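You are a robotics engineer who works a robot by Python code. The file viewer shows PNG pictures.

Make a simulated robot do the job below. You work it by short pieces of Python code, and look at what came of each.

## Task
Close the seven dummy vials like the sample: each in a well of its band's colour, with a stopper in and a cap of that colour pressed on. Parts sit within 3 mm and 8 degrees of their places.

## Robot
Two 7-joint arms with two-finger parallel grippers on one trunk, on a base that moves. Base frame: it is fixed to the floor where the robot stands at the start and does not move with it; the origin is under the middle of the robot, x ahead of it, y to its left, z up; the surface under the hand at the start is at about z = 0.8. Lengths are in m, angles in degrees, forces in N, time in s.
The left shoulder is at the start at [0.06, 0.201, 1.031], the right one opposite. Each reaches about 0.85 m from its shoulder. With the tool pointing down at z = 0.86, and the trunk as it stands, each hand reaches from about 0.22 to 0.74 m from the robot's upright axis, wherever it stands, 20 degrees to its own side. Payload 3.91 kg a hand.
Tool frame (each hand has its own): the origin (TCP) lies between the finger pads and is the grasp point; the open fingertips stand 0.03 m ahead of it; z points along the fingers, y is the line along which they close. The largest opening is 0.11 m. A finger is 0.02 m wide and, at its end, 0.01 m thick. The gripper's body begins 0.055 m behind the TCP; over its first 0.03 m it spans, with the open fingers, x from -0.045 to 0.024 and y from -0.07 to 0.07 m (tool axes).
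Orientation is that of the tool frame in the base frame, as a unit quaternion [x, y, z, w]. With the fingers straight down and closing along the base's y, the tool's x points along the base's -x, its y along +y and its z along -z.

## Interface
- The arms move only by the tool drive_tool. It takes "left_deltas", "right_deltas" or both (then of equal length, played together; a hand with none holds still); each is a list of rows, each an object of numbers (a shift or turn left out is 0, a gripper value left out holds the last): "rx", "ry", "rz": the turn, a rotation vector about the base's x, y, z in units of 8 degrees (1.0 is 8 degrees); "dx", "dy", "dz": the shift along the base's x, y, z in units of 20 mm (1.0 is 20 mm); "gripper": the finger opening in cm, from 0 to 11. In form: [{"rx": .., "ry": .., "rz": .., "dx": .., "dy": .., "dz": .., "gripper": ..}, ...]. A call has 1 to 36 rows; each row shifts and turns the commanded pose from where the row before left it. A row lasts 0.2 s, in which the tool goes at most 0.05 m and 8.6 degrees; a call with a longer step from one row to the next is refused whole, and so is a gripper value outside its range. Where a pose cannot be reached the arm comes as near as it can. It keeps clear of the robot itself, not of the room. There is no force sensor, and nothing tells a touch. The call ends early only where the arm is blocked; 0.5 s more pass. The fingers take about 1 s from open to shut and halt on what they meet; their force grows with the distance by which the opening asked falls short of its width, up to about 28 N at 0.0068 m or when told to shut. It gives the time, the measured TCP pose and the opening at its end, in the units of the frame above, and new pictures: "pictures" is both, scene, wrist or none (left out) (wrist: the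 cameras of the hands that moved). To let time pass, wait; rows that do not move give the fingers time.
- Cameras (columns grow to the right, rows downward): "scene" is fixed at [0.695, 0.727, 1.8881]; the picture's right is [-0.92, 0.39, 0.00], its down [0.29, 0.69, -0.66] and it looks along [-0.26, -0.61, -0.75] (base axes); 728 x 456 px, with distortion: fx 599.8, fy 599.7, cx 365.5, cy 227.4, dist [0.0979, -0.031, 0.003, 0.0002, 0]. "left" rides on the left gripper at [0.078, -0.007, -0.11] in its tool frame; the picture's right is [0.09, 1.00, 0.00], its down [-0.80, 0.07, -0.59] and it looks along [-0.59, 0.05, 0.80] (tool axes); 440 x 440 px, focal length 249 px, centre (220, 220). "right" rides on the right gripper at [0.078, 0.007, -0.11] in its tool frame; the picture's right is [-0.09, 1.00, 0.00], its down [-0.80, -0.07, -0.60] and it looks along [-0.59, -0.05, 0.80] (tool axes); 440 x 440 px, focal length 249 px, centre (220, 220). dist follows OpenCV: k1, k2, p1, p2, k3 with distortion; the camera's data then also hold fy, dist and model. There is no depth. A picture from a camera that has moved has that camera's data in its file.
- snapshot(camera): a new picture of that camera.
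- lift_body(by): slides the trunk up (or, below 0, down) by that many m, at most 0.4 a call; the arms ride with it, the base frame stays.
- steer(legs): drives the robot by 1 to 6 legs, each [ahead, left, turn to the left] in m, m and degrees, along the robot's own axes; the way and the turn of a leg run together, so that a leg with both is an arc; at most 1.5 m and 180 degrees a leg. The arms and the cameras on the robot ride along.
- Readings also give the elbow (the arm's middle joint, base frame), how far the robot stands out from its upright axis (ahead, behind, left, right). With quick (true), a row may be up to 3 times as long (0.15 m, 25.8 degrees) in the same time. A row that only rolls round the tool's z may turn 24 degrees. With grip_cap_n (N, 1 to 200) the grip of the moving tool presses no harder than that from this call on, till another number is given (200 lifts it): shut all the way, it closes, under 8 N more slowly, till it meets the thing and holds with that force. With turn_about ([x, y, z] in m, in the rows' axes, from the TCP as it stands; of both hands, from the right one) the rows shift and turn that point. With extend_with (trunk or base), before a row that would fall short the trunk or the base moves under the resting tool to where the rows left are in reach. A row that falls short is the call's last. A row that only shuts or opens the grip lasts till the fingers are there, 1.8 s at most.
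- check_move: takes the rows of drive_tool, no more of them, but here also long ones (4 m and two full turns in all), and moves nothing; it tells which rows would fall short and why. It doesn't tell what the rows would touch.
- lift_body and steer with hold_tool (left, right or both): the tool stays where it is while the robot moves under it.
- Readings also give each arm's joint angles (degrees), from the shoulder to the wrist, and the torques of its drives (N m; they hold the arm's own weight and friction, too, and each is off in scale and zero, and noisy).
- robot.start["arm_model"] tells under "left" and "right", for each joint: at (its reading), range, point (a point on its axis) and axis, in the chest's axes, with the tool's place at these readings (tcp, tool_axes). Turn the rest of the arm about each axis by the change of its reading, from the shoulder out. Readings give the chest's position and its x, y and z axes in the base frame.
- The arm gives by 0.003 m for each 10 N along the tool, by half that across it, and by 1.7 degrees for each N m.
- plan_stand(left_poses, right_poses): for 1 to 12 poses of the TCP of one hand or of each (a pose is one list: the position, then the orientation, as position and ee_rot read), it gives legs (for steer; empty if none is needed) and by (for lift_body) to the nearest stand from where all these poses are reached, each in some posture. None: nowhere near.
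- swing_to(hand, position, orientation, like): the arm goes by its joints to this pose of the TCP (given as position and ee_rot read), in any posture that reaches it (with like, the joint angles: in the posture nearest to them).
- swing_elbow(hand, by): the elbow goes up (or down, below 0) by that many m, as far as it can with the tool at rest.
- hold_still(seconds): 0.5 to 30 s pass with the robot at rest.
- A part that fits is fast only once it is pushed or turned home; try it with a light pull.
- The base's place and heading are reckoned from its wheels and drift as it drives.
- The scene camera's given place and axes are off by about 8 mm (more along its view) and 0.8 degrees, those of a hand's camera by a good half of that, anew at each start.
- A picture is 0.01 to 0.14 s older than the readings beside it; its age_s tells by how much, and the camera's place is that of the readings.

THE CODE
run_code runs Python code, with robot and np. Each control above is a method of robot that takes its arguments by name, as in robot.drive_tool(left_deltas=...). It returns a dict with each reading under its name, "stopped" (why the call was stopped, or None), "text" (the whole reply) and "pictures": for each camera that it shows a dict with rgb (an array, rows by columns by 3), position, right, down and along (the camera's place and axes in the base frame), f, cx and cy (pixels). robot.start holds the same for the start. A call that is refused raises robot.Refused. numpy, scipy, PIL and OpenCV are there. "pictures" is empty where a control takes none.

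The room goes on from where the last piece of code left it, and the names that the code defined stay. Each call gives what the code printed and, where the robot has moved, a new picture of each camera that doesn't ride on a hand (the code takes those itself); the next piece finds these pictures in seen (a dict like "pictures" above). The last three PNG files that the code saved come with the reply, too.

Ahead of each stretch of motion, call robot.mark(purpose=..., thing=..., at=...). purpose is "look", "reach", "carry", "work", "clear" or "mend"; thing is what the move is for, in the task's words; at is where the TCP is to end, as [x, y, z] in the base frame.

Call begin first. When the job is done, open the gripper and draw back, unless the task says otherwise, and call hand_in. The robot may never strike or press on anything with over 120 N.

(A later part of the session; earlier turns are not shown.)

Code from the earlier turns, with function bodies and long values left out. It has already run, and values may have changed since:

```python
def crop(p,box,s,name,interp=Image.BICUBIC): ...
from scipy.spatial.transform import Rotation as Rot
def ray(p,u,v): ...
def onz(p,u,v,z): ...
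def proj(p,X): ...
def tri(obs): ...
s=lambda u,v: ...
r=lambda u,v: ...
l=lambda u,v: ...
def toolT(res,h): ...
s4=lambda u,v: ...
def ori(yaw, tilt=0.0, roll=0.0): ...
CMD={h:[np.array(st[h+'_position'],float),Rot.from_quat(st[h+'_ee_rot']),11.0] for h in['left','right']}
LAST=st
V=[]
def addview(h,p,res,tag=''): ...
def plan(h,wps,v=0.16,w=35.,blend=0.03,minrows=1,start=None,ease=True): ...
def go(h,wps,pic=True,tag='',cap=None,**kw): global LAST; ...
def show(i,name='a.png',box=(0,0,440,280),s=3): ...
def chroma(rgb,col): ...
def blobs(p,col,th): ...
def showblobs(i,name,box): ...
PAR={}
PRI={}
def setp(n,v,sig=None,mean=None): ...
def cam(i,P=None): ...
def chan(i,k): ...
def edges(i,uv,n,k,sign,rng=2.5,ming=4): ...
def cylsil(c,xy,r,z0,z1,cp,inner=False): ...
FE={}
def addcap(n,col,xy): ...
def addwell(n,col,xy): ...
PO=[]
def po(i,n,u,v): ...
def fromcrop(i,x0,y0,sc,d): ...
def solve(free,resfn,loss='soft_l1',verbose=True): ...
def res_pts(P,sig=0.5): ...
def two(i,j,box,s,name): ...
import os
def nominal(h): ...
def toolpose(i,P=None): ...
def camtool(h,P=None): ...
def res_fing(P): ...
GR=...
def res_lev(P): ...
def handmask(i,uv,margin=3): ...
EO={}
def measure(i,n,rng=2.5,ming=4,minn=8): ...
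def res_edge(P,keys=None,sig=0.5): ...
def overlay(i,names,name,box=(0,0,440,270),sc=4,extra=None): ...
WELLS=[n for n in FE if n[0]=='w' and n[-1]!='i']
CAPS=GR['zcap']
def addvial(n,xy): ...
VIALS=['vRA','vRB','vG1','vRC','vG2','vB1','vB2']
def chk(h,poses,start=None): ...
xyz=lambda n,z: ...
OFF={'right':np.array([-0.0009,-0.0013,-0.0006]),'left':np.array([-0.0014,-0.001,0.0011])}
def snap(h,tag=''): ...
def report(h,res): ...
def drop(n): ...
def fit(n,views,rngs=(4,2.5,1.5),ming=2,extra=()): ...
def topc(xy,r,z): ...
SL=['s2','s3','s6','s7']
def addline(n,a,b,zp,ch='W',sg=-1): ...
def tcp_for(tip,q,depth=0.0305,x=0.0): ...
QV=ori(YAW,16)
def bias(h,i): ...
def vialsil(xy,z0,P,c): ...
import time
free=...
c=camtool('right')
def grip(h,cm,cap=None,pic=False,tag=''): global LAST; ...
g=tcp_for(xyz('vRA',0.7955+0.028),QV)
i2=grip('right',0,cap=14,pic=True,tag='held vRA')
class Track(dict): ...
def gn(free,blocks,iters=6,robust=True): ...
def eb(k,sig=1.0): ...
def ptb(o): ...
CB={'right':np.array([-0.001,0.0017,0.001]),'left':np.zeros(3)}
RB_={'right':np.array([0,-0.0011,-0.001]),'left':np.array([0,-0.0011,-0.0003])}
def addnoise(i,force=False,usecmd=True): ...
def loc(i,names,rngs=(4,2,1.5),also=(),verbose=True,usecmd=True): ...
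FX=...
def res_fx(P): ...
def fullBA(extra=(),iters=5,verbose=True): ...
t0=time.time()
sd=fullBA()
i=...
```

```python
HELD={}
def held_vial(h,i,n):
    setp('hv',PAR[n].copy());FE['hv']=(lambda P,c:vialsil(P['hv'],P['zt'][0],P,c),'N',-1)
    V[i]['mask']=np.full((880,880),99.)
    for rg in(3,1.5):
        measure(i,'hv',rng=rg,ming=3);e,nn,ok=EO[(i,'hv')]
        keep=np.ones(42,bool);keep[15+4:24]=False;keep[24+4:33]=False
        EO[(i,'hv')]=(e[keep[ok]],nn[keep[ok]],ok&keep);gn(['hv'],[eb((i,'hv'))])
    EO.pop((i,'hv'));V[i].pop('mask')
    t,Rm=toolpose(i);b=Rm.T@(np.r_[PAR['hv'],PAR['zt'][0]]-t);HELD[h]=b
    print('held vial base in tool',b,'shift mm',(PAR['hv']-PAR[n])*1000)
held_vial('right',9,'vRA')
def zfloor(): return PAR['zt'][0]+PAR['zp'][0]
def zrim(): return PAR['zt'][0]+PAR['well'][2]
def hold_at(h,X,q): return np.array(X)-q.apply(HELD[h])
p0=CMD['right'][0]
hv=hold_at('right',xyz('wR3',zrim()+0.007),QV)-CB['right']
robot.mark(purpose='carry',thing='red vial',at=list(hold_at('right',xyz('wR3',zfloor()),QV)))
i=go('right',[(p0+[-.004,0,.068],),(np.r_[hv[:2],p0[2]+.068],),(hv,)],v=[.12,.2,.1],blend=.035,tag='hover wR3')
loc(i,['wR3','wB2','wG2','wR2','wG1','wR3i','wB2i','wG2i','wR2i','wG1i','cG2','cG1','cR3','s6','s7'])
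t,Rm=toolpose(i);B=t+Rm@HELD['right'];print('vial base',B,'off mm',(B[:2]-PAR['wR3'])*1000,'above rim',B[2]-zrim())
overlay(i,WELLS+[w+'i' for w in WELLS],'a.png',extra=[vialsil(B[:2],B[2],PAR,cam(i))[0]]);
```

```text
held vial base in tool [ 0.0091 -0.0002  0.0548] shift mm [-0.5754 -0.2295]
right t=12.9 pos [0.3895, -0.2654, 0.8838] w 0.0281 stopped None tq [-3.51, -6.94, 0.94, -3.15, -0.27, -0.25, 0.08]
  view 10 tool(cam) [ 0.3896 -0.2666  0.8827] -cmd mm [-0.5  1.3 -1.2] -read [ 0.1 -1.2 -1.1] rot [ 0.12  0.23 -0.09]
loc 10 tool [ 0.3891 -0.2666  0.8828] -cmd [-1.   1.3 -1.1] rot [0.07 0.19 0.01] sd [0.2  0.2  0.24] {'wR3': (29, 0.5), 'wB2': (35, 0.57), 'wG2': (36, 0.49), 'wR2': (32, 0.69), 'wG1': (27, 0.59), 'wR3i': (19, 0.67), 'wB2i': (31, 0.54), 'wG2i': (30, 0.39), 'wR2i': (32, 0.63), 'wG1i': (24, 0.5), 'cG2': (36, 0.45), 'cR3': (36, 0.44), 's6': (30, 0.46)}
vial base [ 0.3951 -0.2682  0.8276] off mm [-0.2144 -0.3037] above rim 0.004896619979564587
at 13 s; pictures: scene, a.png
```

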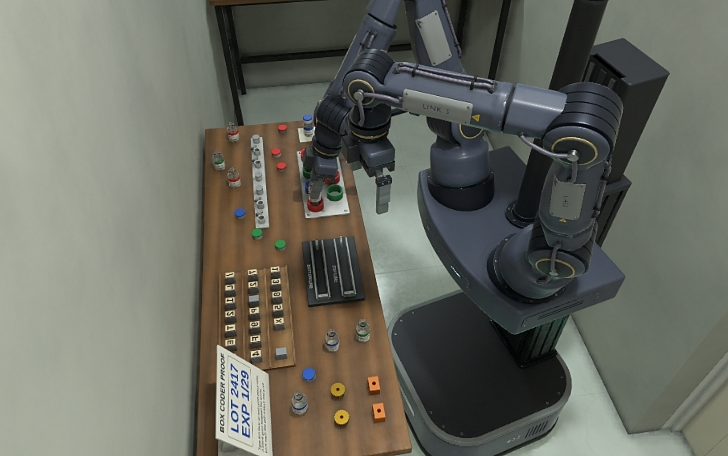

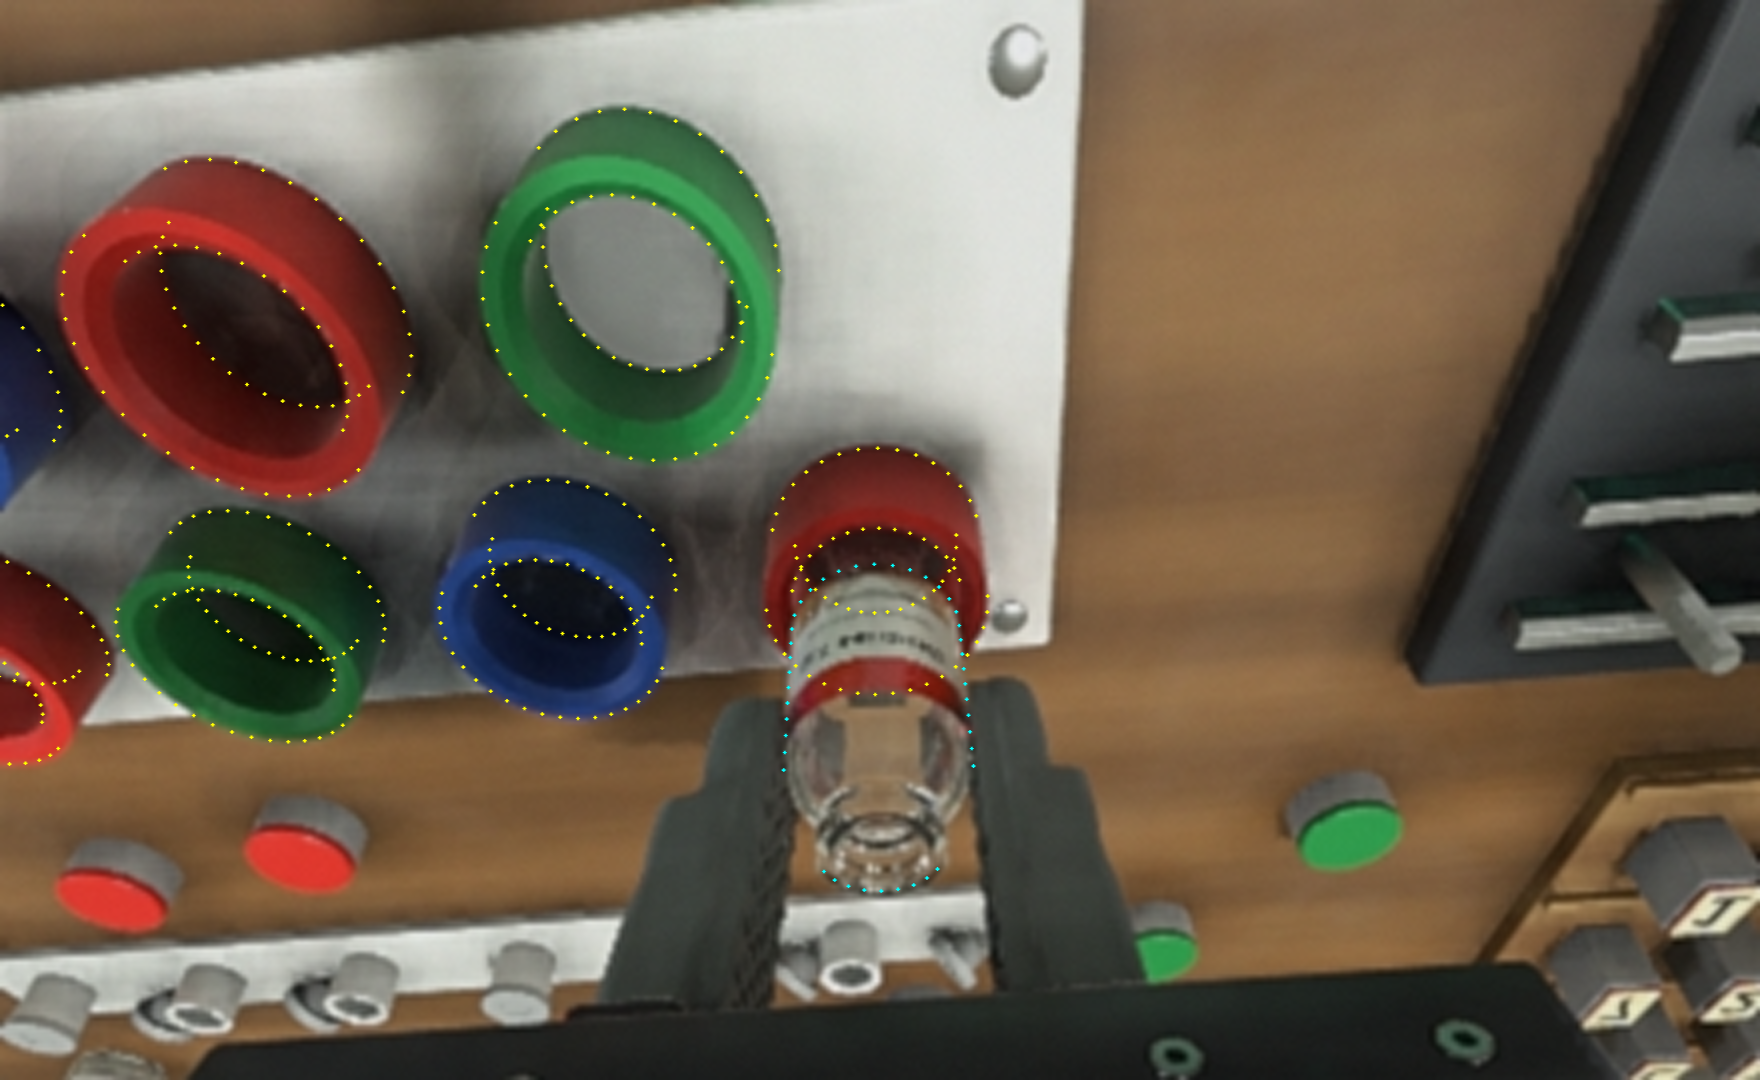

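```python
sd=fullBA();held_vial('right',9,'vRA')
def shift_to(h,i,X,q=None):
    """command position that brings the held point to X, from the localised view i"""
    t,Rm=toolpose(i);B=t+Rm@HELD[h];return CMD[h][0]+np.array(X)-B
tg=shift_to('right',10,xyz('wR3',zfloor()+0.0003));print(tg-CMD['right'][0])
i=go('right',[(tg,)],v=0.04,tag='in wR3')
loc(i,['wR3','wB2','wG2','wR2','wG1','wB2i','wG2i','wR2i','cG2','cR3'])
t,Rm=toolpose(i);B=t+Rm@HELD['right'];print('vial base',B,'off mm',(B[:2]-PAR['wR3'])*1000,'above floor',B[2]-zfloor())
overlay(i,WELLS,'a.png',extra=[vialsil(B[:2],B[2],PAR,cam(i))[0]]);
```

```text
m_right [ 0.0022  0.001  -0.0035 -0.0068 -0.0131  0.    ] [0.0003 0.0004 0.0006 0.0017 0.0016 0.0013]
m_left [ 0.004  -0.0026  0.0058  0.0008 -0.0008 -0.0063] [0.0002 0.0005 0.0007 0.0024 0.0018 0.0016]
m_scene [ 0.0093  0.0059 -0.0008  0.0087  0.0045 -0.0032] [0.0028 0.0025 0.003  0.0016 0.0019 0.0018]
fing [0.0089 0.0301 0.0551] [0.0001 0.0006 0.0002]
scr [ 0.0221 -0.062   0.0252  0.0459] [0.0013 0.0013 0.0006 0.0011]
slv [0.0095 0.0064 0.8159] [0.002  0.     0.0007]
cap [0.0125 0.0104 0.0012] [0.0001 0.0008 0.0002]
well [0.02   0.0154 0.0249 0.0024] [0.0001 0.0001 0.0009 0.0002]
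vial [0.0147 0.0359 0.0095 0.0513] [0.0001 0.002  0.0003 0.0009]
heel [0.0024] [0.0009]
zt [0.7979] [0.001]
zp [0.0048] [0.0008]
zk [0.8002] [0.0007]
zpl [0.8017] [0.0008]
held vial base in tool [ 0.0092 -0.0001  0.055 ] shift mm [-0.5744 -0.2206]
[ 0.0003  0.0002 -0.0246]
right t=14.3 pos [0.3897, -0.2645, 0.8621] w 0.0281 stopped None tq [-3.81, -7.5, 0.65, -3.15, -0.28, -0.21, 0.07]
  view 11 tool(cam) [ 0.3892 -0.2666  0.8593] -cmd mm [-1.2  1.1 -0. ] -read [-0.5 -2.1 -2.8] rot [ 0.12  0.21 -0.04]
loc 11 tool [ 0.3892 -0.2669  0.8593] -cmd [-1.3  0.9 -0. ] rot [0.09 0.2  0.02] sd [0.17 0.18 0.24] {'wR3': (16, 0.42), 'wB2': (31, 0.39), 'wG2': (36, 0.31), 'wR2': (25, 0.46), 'wG1': (27, 0.47), 'wB2i': (21, 0.57), 'wG2i': (32, 0.56), 'wR2i': (29, 0.56), 'cG2': (36, 0.28), 'cR3': (36, 0.39)}
vial base [ 0.3951 -0.2684  0.804 ] off mm [-0.2795 -0.5708] above floor 0.0012969605165535913
at 14 s; pictures: scene, a.png
```

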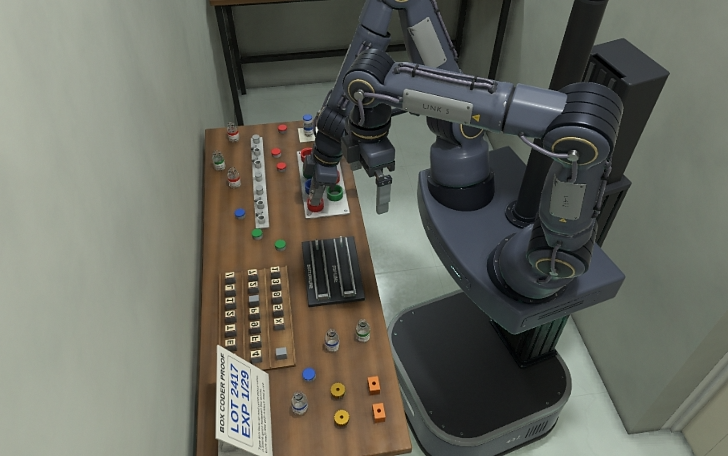

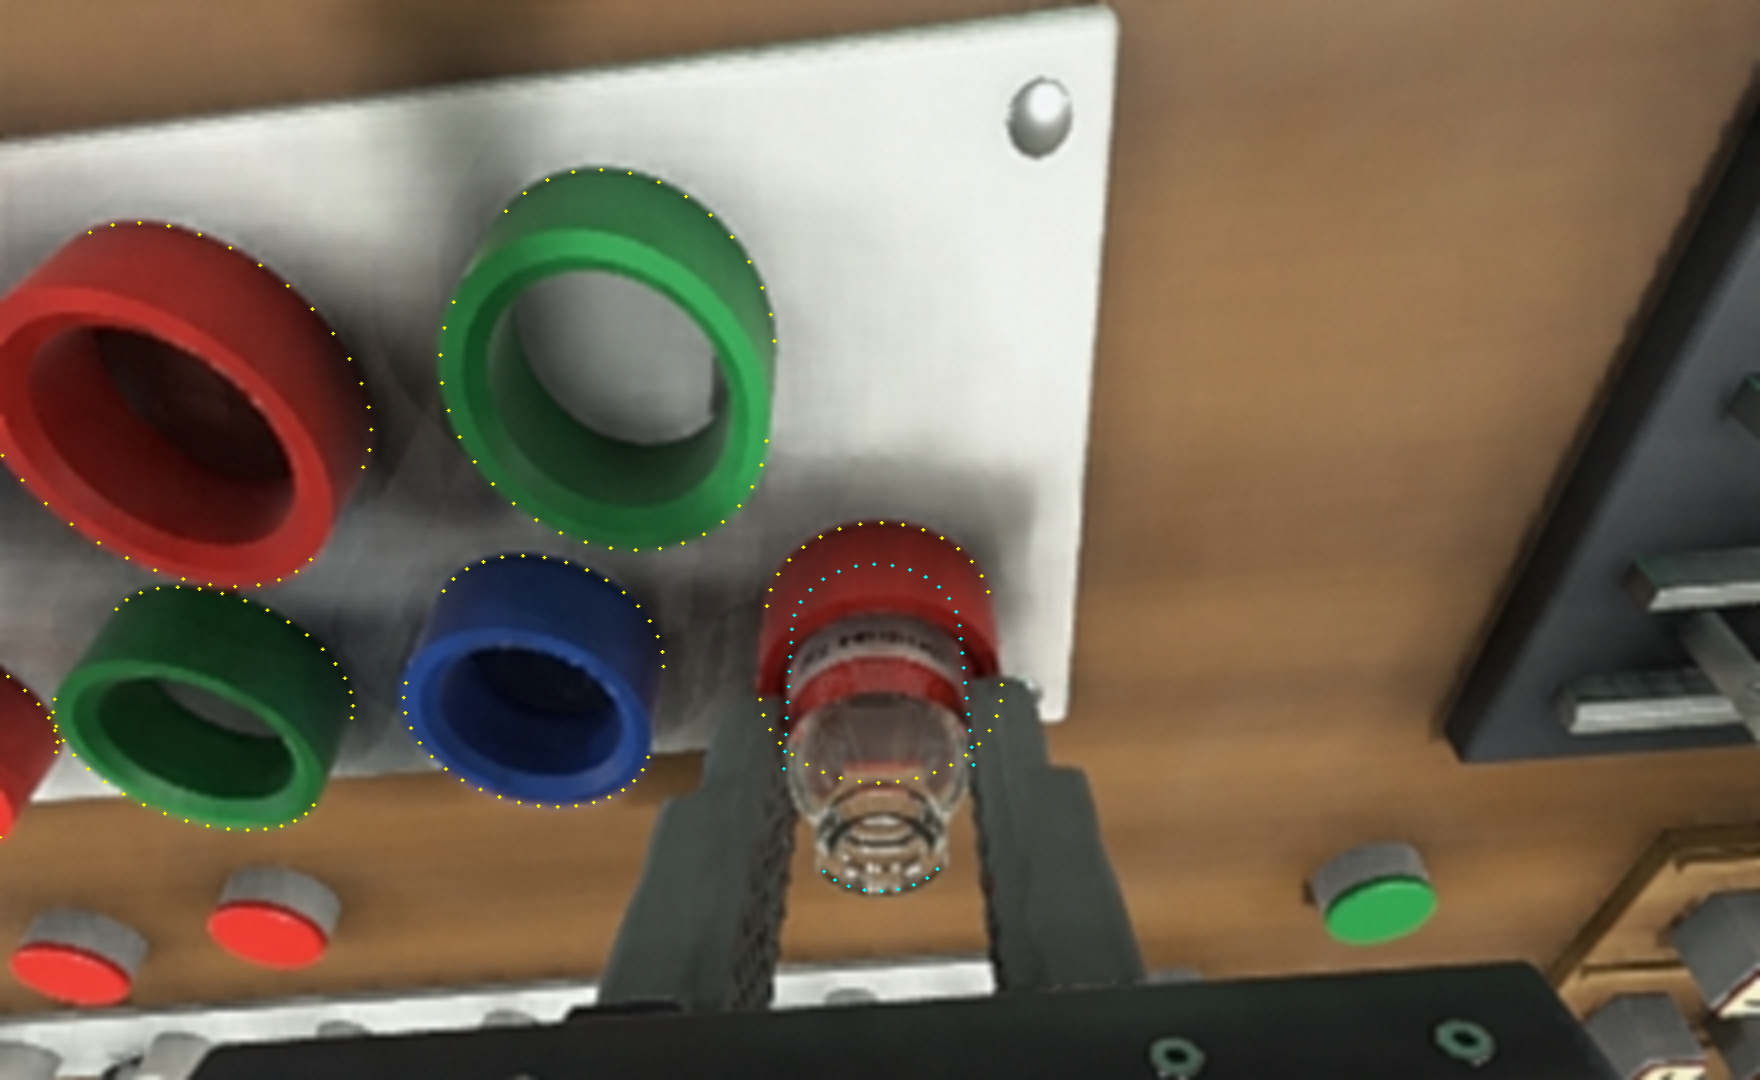

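```python
robot.mark(purpose='clear',thing='red vial',at=list(CMD['right'][0]+[0,0,.04]))
j=grip('right',4.6,pic=True,tag='released wR3')
def reach_vial(h,n,q,up=0.045,zt_=0.028,**kw):
    g=tcp_for(xyz(n,PAR['zt'][0]+zt_),q)-CB[h];p0=CMD[h][0];zc=p0[2]+up
    robot.mark(purpose='reach',thing={'R':'red','G':'green','B':'blue'}[n[1]]+' vial',at=list(g))
    return go(h,[(np.r_[p0[:2],zc],),(np.r_[g[:2],zc],q),(g+[0,0,.036],)],v=[.1,.2,.08],blend=.02,tag='hover '+n,**kw)
i=reach_vial('right','vRB',QV,up=0.05)
loc(i,['cB1','vG1','s3','s6','s7','s2','cR3','cG1']);print(PAR['vRB']);fit('vRB',[i])
two(11,j,(180,120,260,240),8,'b.png');os.remove('t.png')
overlay(i,['vRB','vG1','vRC','cB1','s3','s6'],'a.png');
```

```text
right t=15.1 pos [0.3897, -0.2645, 0.8617] w 0.0459 stopped None tq [-3.75, -7.55, 0.64, -2.63, -0.22, -0.1, 0.07]
  view 12 tool(cam) [ 0.3897 -0.2663  0.8589] -cmd mm [-0.7  1.5 -0.5] -read [ 0.  -1.8 -2.8] rot [-0.12 -0.21 -0.09]
right t=17.9 pos [0.552, -0.4214, 0.8916] w 0.0459 stopped None tq [-5.06, -14.11, 1.6, -5.1, -0.18, -0.36, 0.04]
  view 13 tool(cam) [ 0.5518 -0.4227  0.8905] -cmd mm [-0.5  0.9  0.3] -read [-0.2 -1.3 -1.1] rot [ 0.13  0.05 -0.04]
loc 13 tool [ 0.5513 -0.4227  0.8899] -cmd [-1.   1.  -0.3] rot [0.02 0.   0.03] sd [0.26 0.32 0.17] {'cB1': (36, 0.22), 'vG1': (22, 0.64), 's3': (36, 0.68), 's6': (36, 0.27), 's2': (36, 0.84)}
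[ 0.5594 -0.4239]
vRB [ 0.5592 -0.4234] sd [0.0001 0.0001] n [39] rms 0.43
at 18 s; pictures: scene, b.png, a.png
```

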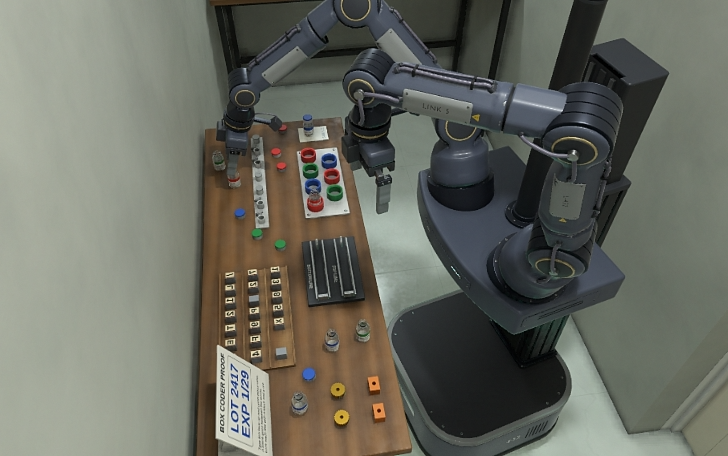

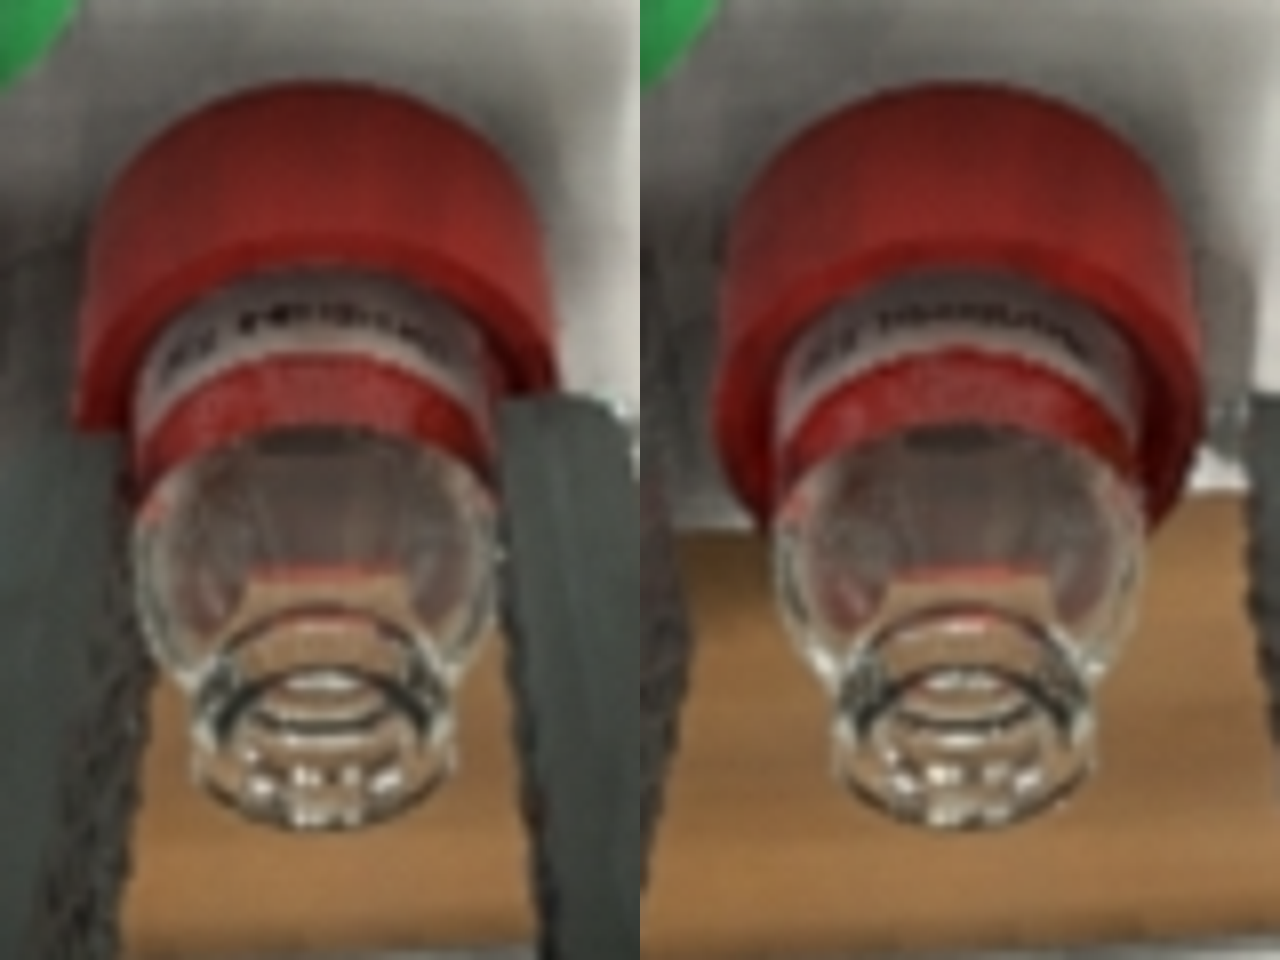

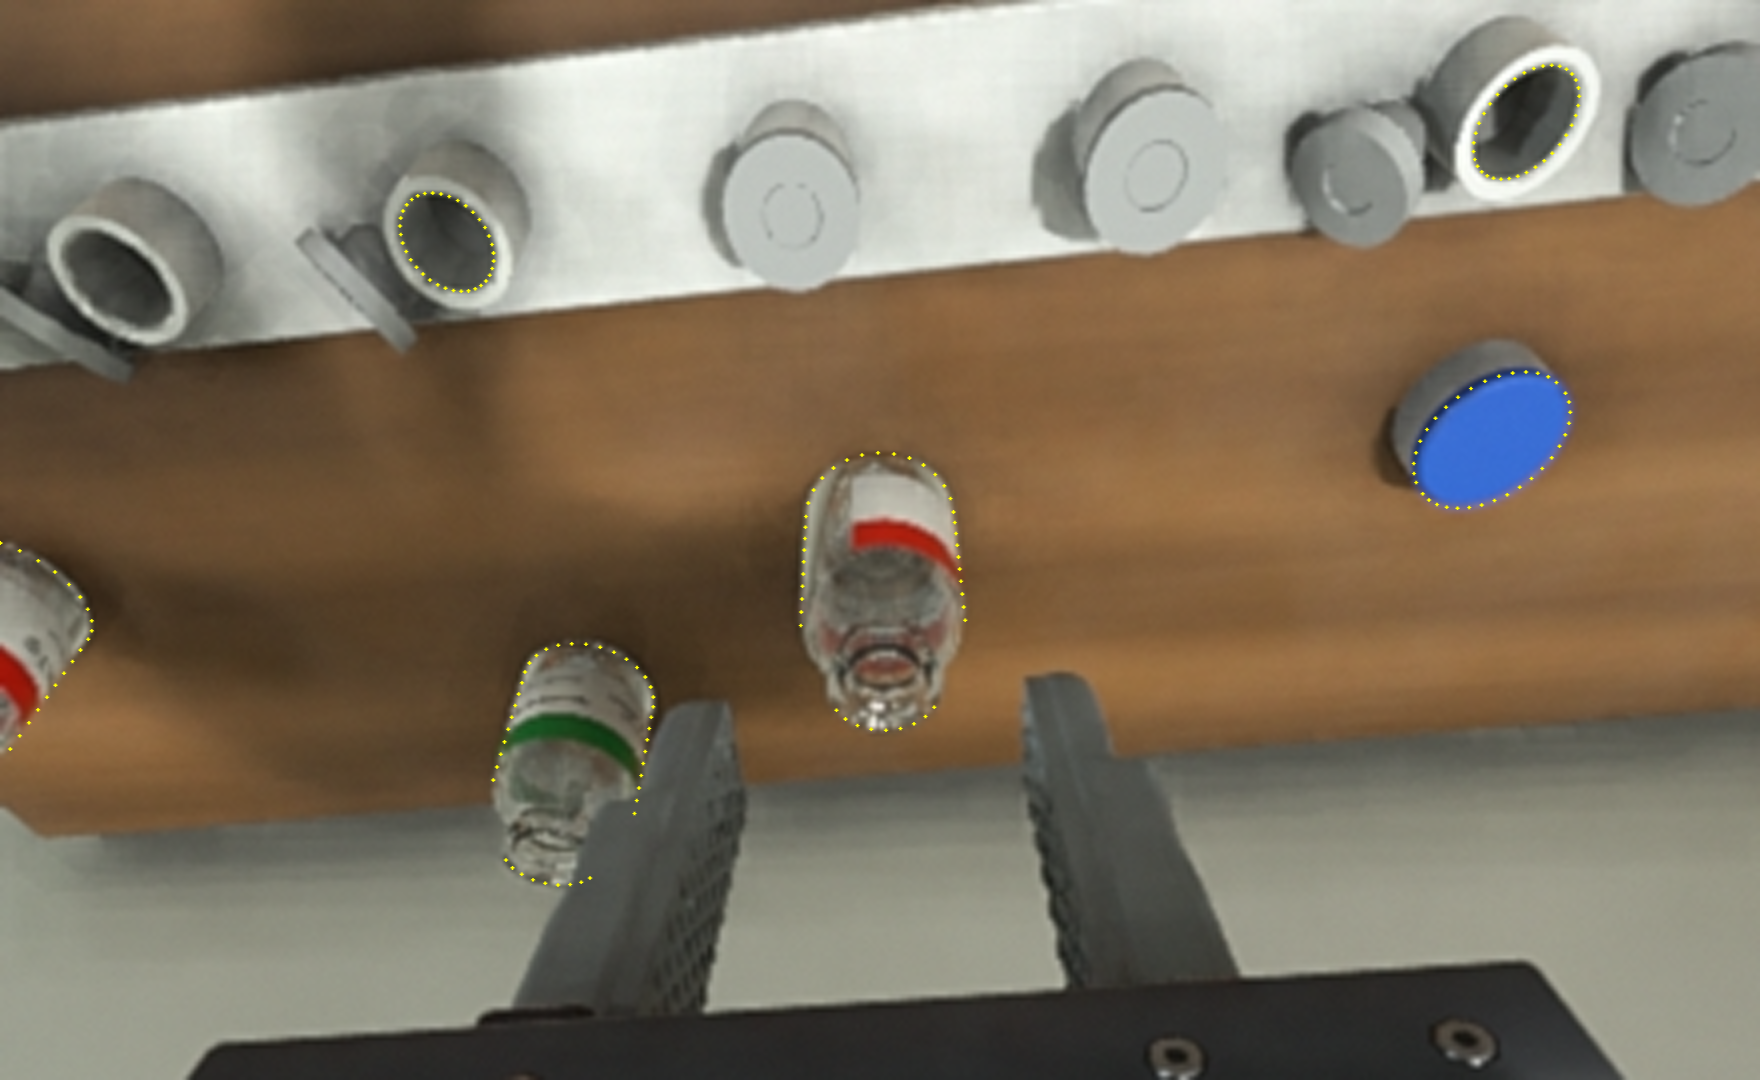

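```python
COL={'R':'red','G':'green','B':'blue'}
FREEW=[w for w in WELLS if w!='wR3'];FREEC=list(CAPS);ONT=['vRB','vG1','vRC','vG2','vB1','vB2']
def landmarks(excl=()):
    return [n for n in WELLS+[w+'i' for w in FREEW]+FREEC+SL+ONT+['smp'] if n not in excl]
def pick_vial(h,n,i,q,zt_=0.028):
    g=tcp_for(xyz(n,PAR['zt'][0]+zt_),q)
    robot.mark(purpose='reach',thing=COL[n[1]]+' vial',at=list(g))
    go(h,[(g+bias(h,i),q)],v=0.07,pic=False)
    j=grip(h,0,cap=14,pic=True,tag='held '+n);ONT.remove(n)
    loc(j,landmarks());held_vial(h,j,n);return j
def carry_vial(h,n,w,q,via=(),lift=0.068):
    p0=CMD[h][0];hv=hold_at(h,xyz(w,zrim()+0.007),q)-CB[h]
    robot.mark(purpose='carry',thing=COL[n[1]]+' vial',at=list(hold_at(h,xyz(w,zfloor()),q)))
    zc=p0[2]+lift
    wps=[(p0+[-.003,0,lift],)]+list(via)+[(np.r_[hv[:2],zc],q),(hv,)]
    i=go(h,wps,v=[.12]+[.2]*len(via)+[.2,.09],blend=.025,tag='hover '+w)
    check_vial(h,i,w);return i
def check_vial(h,i,w):
    loc(i,landmarks([w+'i']))
    t,Rm=toolpose(i);B=t+Rm@HELD[h];print('vial base',B,'off mm',(B[:2]-PAR[w])*1000,'above rim %.4f floor %.4f'%(B[2]-zrim(),B[2]-zfloor()))
    overlay(i,WELLS,'a.png',extra=[vialsil(B[:2],B[2],PAR,cam(i))[0]],sc=3)
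j=pick_vial('right','vRB',i,QV)
assert 0.026<LAST['right_width']<0.031
i=carry_vial('right','vRB','wR2',QV,lift=0.075)
```

```text
right t=19.2 pos [0.5512, -0.4187, 0.8579] w 0.0459 stopped None tq [-5.63, -14.57, 1.44, -4.97, -0.16, -0.33, 0.06]
right t=20.8 pos [0.5509, -0.4184, 0.8577] w 0.0281 stopped None tq [-5.43, -14.43, 1.43, -4.85, -0.16, -0.17, 0.04]
  view 14 tool(cam) [ 0.5499 -0.4203  0.8565] -cmd mm [-2.1  2.2  1. ] -read [-1.  -1.9 -1.2] rot [ 0.11 -0.25 -0.19]
loc 14 tool [ 0.5506 -0.4206  0.8562] -cmd [-1.5  1.9  0.6] rot [-0.03 -0.16 -0.04] sd [0.2  0.28 0.15] {'cB1': (36, 0.24), 's2': (14, 0.46), 's3': (36, 0.36), 's6': (36, 0.26), 'vG1': (21, 0.86)}
held vial base in tool [0.0081 0.     0.0583] shift mm [-0.413   0.9386]
right t=24.1 pos [0.3139, -0.341, 0.885] w 0.0281 stopped None tq [-1.66, -5.97, 0.78, -3.49, -0.26, -0.35, 0.08]
  view 15 tool(cam) [ 0.3139 -0.3405  0.8855] -cmd mm [-2.8  2.1 -1.6] -read [0.  0.5 0.5] rot [ 0.23  0.03 -0.  ]
loc 15 tool [ 0.3146 -0.3413  0.8855] -cmd [-2.2  1.3 -1.5] rot [ 0.23  0.16 -0.05] sd [0.2  0.22 0.27] {'wR1': (36, 0.32), 'wB2': (8, 0.28), 'wR3': (29, 0.4), 'wB1': (33, 0.4), 'wR2': (27, 0.59), 'wG2': (32, 0.24), 'wR1i': (25, 0.23), 'wB1i': (20, 0.32), 'wG2i': (25, 0.47), 'cR1': (36, 0.27), 'cR2': (30, 0.29), 'cG2': (26, 0.31), 'smp': (9, 0.43)}
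vial base [ 0.3225 -0.343   0.8272] off mm [-1.3799 -0.135 ] above rim 0.0044 floor 0.0245
at 24 s; pictures: scene, a.png
```

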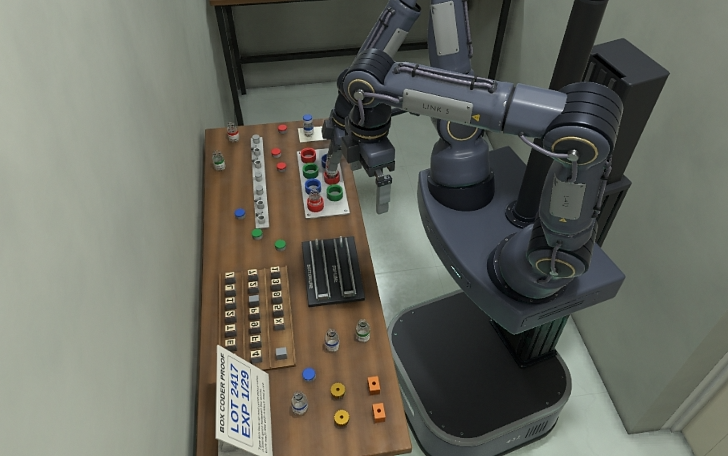

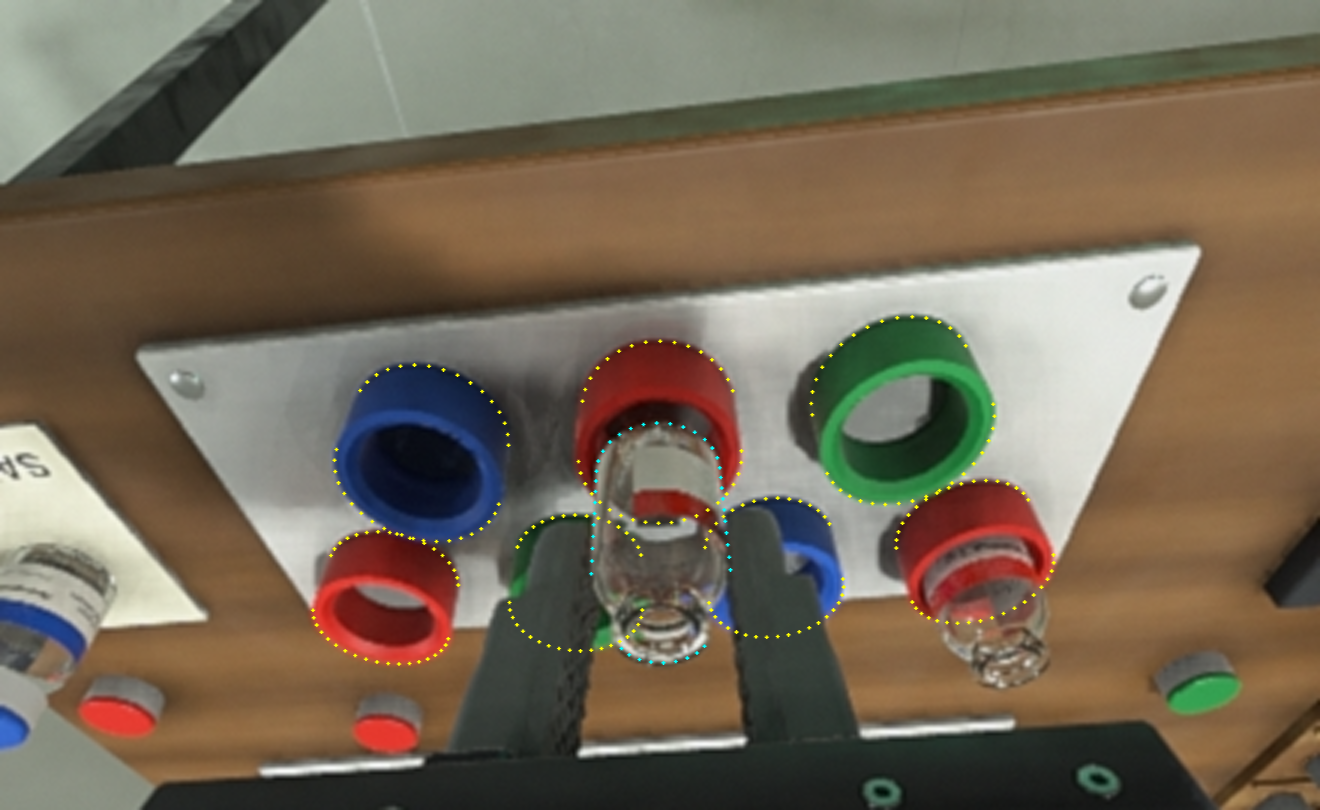

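```python
def insert_vial(h,i,n,w,dzf=0.0005):
    tg=shift_to(h,i,xyz(w,zfloor()+dzf));mid=shift_to(h,i,xyz(w,zrim()+0.002));mid[2]=min(mid[2],CMD[h][0][2]-.001)
    j=go(h,[(mid,),(tg,)],v=[.012,.04],blend=.002,tag='in '+w);FREEW.remove(w)
    check_vial(h,j,w);t,Rm=toolpose(j);B=t+Rm@HELD[h]
    assert B[2]-zfloor()<0.0028 and np.linalg.norm(B[:2]-PAR[w])<0.0015
    robot.mark(purpose='clear',thing=COL[n[1]]+' vial',at=list(CMD[h][0]+[0,0,.05]))
    return grip(h,4.6,pic=True,tag='released '+w)
j=insert_vial('right',i,'vRB','wR2')
two(j-1,j,(180,120,260,240),6,'b.png');os.remove('t.png')
i=reach_vial('right','vG1',QV,up=0.05)
loc(i,landmarks(['vG1']));print(PAR['vG1']);fit('vG1',[i])
overlay(i,['vG1','vRC','cB1','s3','s6','s2'],'c.png');
```

```text
right t=25.4 pos [0.3168, -0.3409, 0.8651] w 0.0281 stopped None tq [-2.55, -6.23, 0.74, -2.81, -0.26, -0.46, 0.04]
  view 16 tool(cam) [ 0.3169 -0.3412  0.8645] -cmd mm [-1.2  1.3  1.5] -read [ 0.1 -0.3 -0.6] rot [ 0.24  0.03 -0.2 ]
loc 16 tool [ 0.3161 -0.3415  0.8643] -cmd [-2.   1.   1.3] rot [ 0.23  0.12 -0.09] sd [0.24 0.24 0.27] {'wR1': (31, 0.37), 'wR3': (27, 0.56), 'wB1': (33, 0.42), 'wR2': (16, 0.5), 'wG2': (32, 0.31), 'wR1i': (25, 0.41), 'wB1i': (19, 0.43), 'wG2i': (24, 0.48), 'cR1': (25, 0.36)}
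vial base [ 0.3241 -0.3432  0.806 ] off mm [ 0.2105 -0.3229] above rim -0.0168 floor 0.0033
Traceback (most recent call last):
  File "code26", line 9, in <module>
    j=insert_vial('right',i,'vRB','wR2')
  File "code26", line 6, in insert_vial
    assert B[2]-zfloor()<0.0028 and np.linalg.norm(B[:2]-PAR[w])<0.0015
           ^^^^^^^^^^^^^^^^^^^^^^^^^^^^^^^^^^^^^^^^^^^^^^^^^^^^^^^^^^^^
AssertionError
at 25 s; pictures: scene, a.png
```

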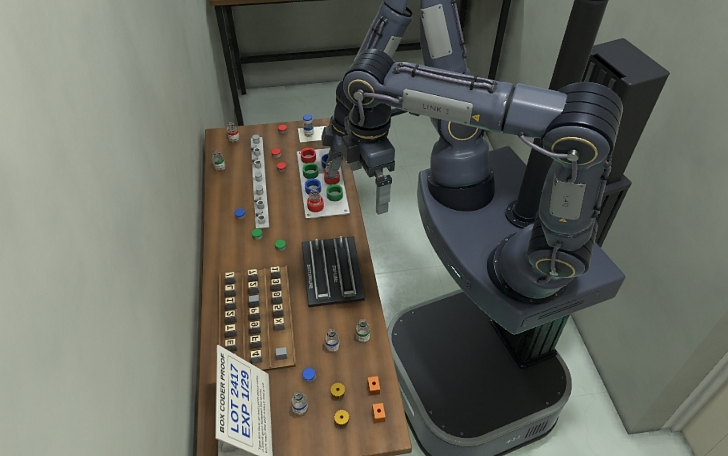

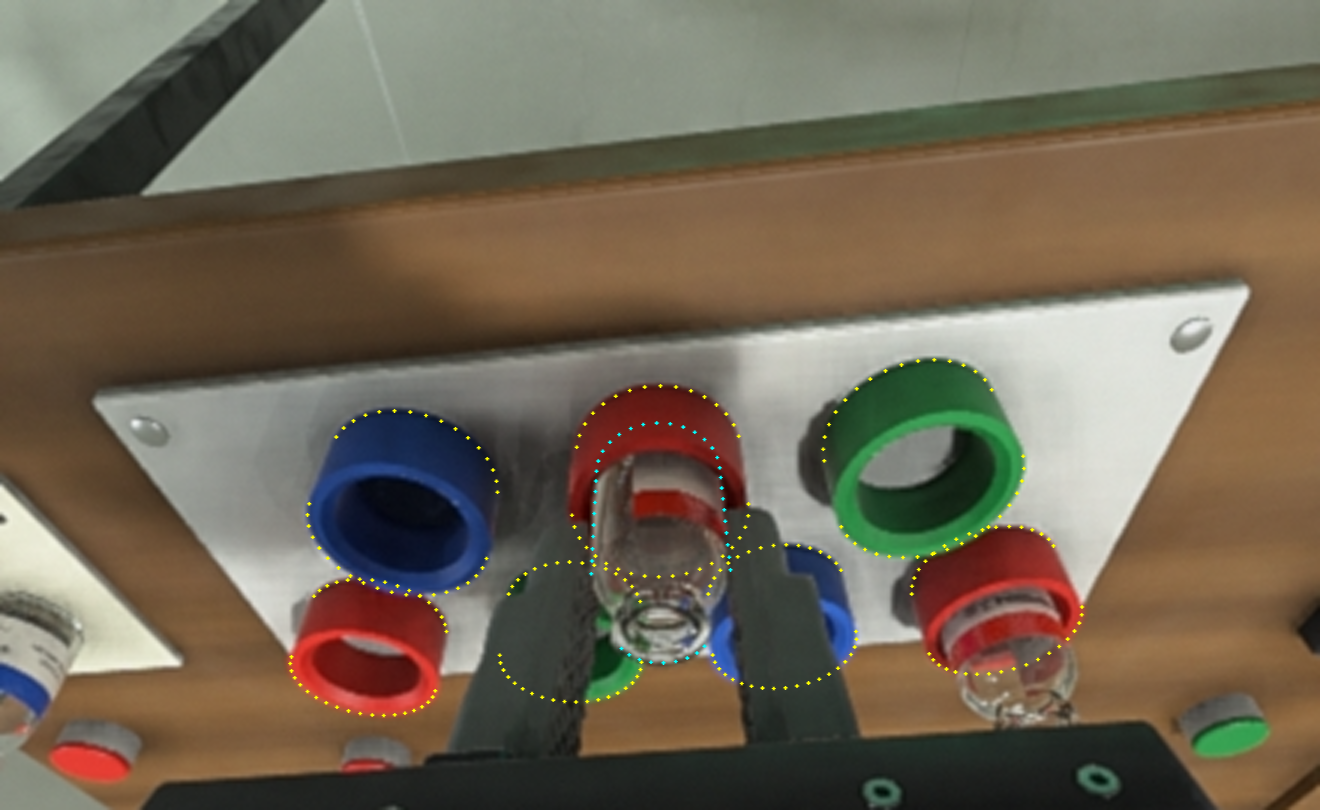

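```python
print(LAST['chest position'])
go('right',[(CMD['right'][0]+[0,0,-.0025],)],v=.02,pic=False)
robot.mark(purpose='clear',thing='red vial',at=list(CMD['right'][0]+[0,0,.05]))
j=grip('right',4.6,pic=True,tag='released wR2');loc(j,landmarks())
two(16,j,(180,120,260,240),6,'b.png');os.remove('t.png')
i=reach_vial('right','vG1',QV,up=0.05);print(LAST['chest position'])
loc(i,landmarks(['vG1']));print(PAR['vG1']);fit('vG1',[i])
overlay(i,['vG1','vRC','cB1','s3','s6','s2'],'c.png');
```

```text
[0.0007, -0.0, 1.032]
right t=26.1 pos [0.3163, -0.34, 0.8631] w 0.0281 stopped None tq [-2.13, -5.52, 0.72, -2.02, -0.11, -0.23, 0.03]
right t=26.6 pos [0.3162, -0.3419, 0.862] w 0.0461 stopped None tq [-1.62, -6.36, 0.88, -2.61, -0.1, -0.29, -0.03]
  view 17 tool(cam) [ 0.3161 -0.3405  0.8617] -cmd mm [-2.1  2.   1.2] -read [-0.1  1.4 -0.3] rot [ 0.1  -0.    0.02]
loc 17 tool [ 0.3164 -0.3414  0.8608] -cmd [-1.8  1.1  0.3] rot [ 0.15  0.16 -0.05] sd [0.24 0.23 0.26] {'wR1': (18, 0.42), 'wG1': (12, 0.17), 'wB2': (9, 0.5), 'wR3': (25, 0.66), 'wB1': (28, 0.59), 'wR2': (26, 0.67), 'wG2': (31, 0.31), 'wR1i': (17, 0.43), 'wG1i': (12, 0.76), 'wB2i': (9, 0.37), 'wB1i': (19, 0.48), 'wG2i': (24, 0.54), 'cR1': (20, 0.33)}
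right t=30.0 pos [0.5715, -0.4998, 0.8914] w 0.0461 stopped None tq [-5.89, -16.53, 1.55, -5.07, -0.17, -0.33, 0.06]
  view 18 tool(cam) [ 0.5715 -0.5011  0.8896] -cmd mm [-0.6  0.7 -0.7] -read [-0.  -1.3 -1.8] rot [ 0.18 -0.05  0.05]
[0.0023, 0.0001, 1.0312]
loc 18 tool [ 0.5709 -0.5009  0.89  ] -cmd [-1.2  0.9 -0.2] rot [ 0.09 -0.01  0.  ] sd [0.38 0.52 0.61] {'vRC': (29, 0.65)}
[ 0.5793 -0.502 ]
vG1 [ 0.5796 -0.5023] sd [0.0002 0.0001] n [34] rms 0.46
at 30 s; pictures: scene, b.png, c.png
```

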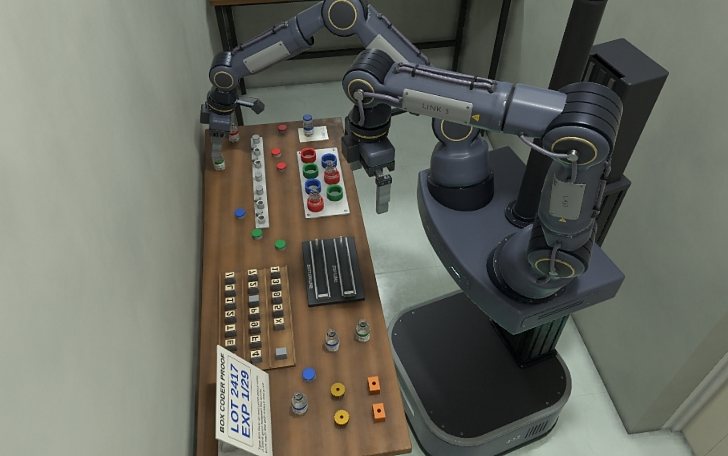

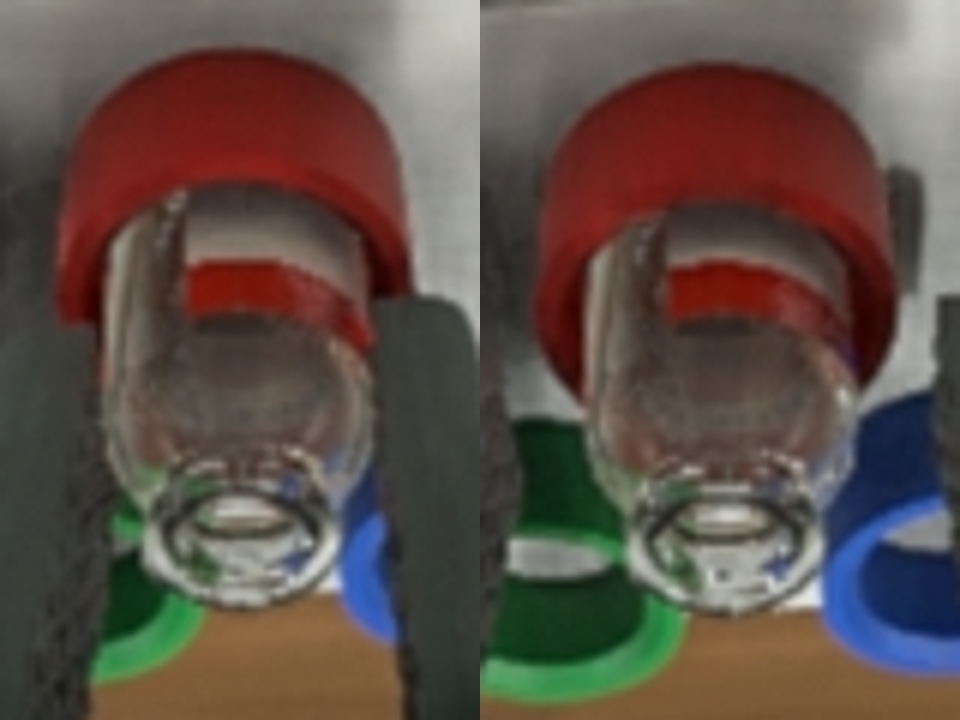

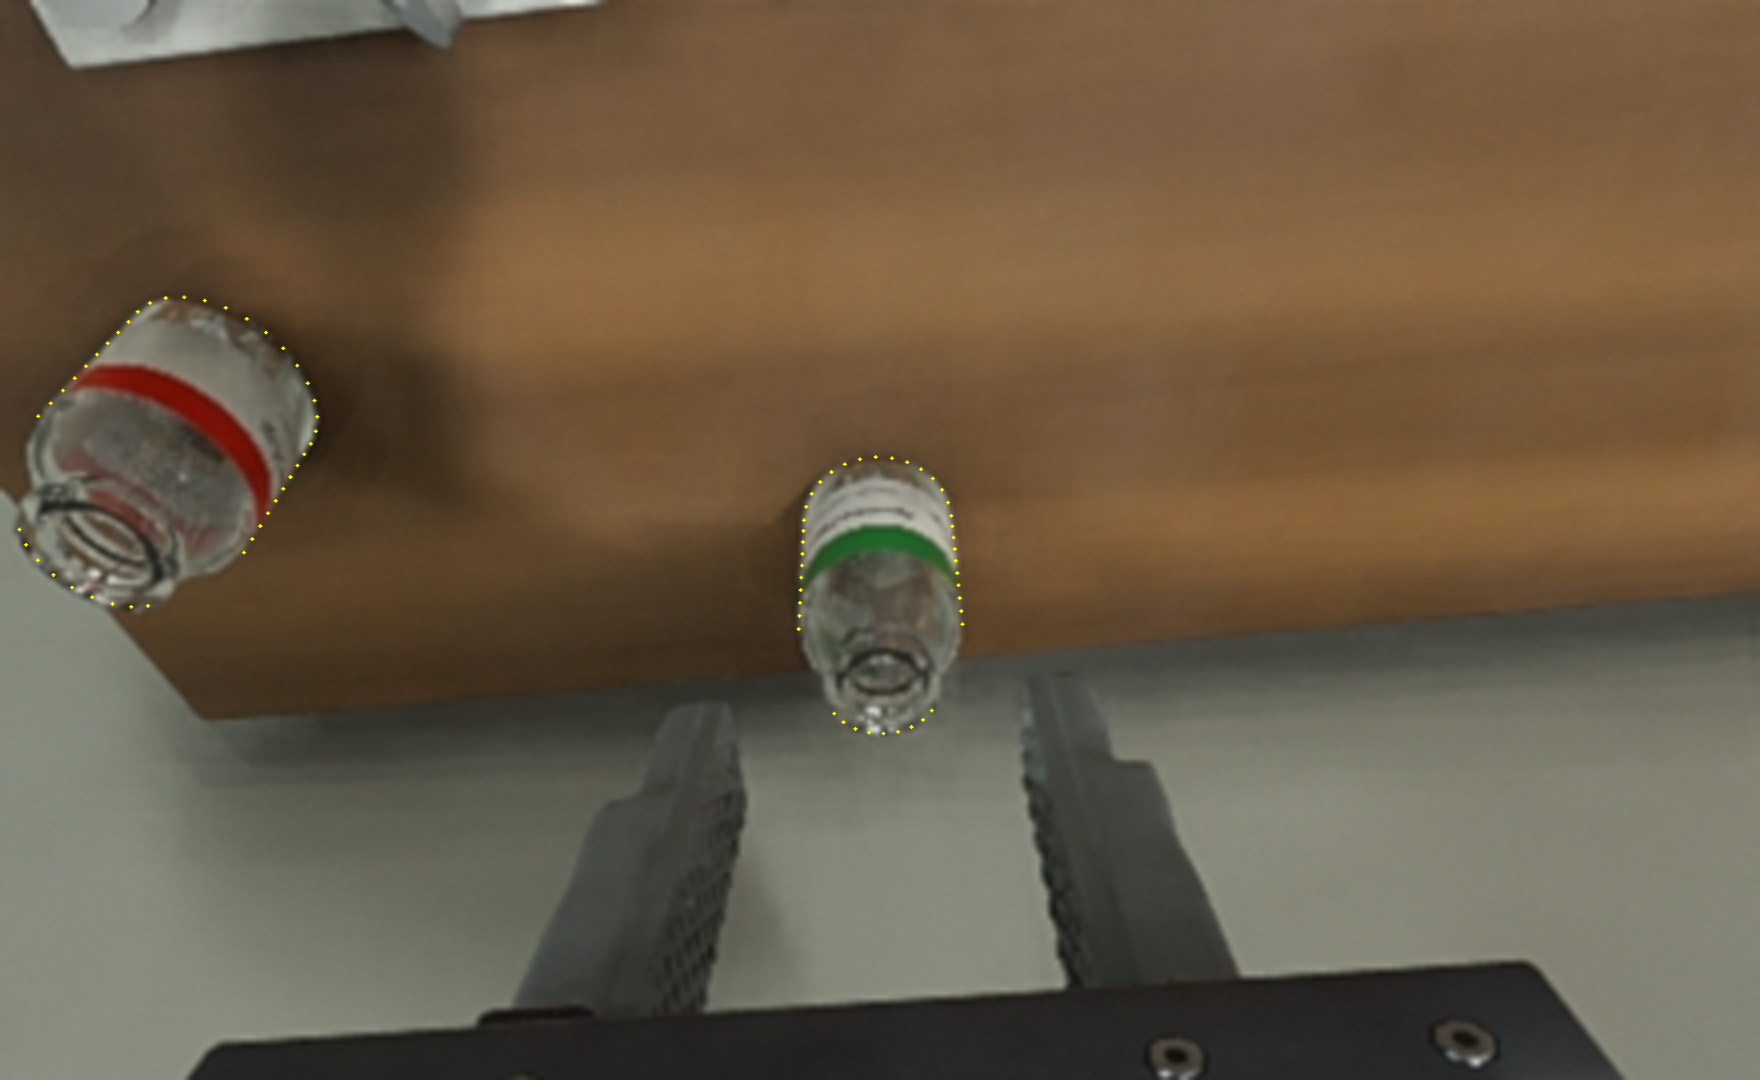

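```python
CB['right']=np.array([-0.0014,0.0013,0.0005])
def bias(h,i):
    b=CMD[h][0]-toolpose(i)[0];b[2]=-CB[h][2];return b
def shift_to(h,i,X,q=None):
    t,Rm=toolpose(i);return np.array(X)-Rm@HELD[h]+bias(h,i)
j=pick_vial('right','vG1',i,QV)
assert 0.026<LAST['right_width']<0.031
i=carry_vial('right','vG1','wG1',QV,lift=0.068)
```

```text
right t=31.3 pos [0.5715, -0.4994, 0.8554] w 0.0461 stopped None tq [-5.29, -16.46, 1.79, -5.4, -0.06, -0.2, 0.0]
right t=32.9 pos [0.5713, -0.4992, 0.8555] w 0.028 stopped None tq [-6.19, -16.34, 1.59, -4.5, -0.09, -0.33, 0.09]
  view 19 tool(cam) [ 0.5706 -0.4991  0.8551] -cmd mm [-2.   2.1  0.3] -read [-0.7  0.1 -0.4] rot [ 0.17 -0.1  -0.04]
loc 19 tool [ 0.5704 -0.4999  0.855 ] -cmd [-2.2  1.3  0.3] rot [ 0.08 -0.02 -0.04] sd [0.38 0.54 0.63] {'vRC': (21, 0.44)}
held vial base in tool [ 0.0072 -0.0002  0.0574] shift mm [-0.5213  0.2541]
right t=36.0 pos [0.3589, -0.3821, 0.8883] w 0.028 stopped None tq [-2.53, -8.4, 1.52, -3.23, -0.03, -0.2, -0.02]
  view 20 tool(cam) [ 0.358  -0.3829  0.8867] -cmd mm [-2.1  0.7  0.3] -read [-0.9 -0.8 -1.6] rot [ 0.1  -0.04 -0.06]
loc 20 tool [ 0.3582 -0.3831  0.8857] -cmd [-1.9  0.5 -0.7] rot [0.27 0.15 0.01] sd [0.14 0.17 0.17] {'wR1': (36, 0.53), 'wG1': (28, 0.34), 'wB2': (28, 0.46), 'wR3': (28, 0.49), 'wB1': (34, 0.67), 'wR2': (27, 0.79), 'wG2': (30, 0.32), 'wR1i': (31, 0.53), 'wB2i': (32, 0.46), 'wB1i': (33, 0.47), 'wG2i': (28, 0.48), 'cR1': (36, 0.36), 'cR2': (29, 0.32), 'cG1': (26, 0.36), 's6': (36, 0.43), 's7': (36, 0.4)}
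vial base [ 0.3667 -0.3851  0.8286] off mm [-0.6296 -0.5125] above rim 0.0058 floor 0.0259
at 36 s; pictures: scene, a.png
```

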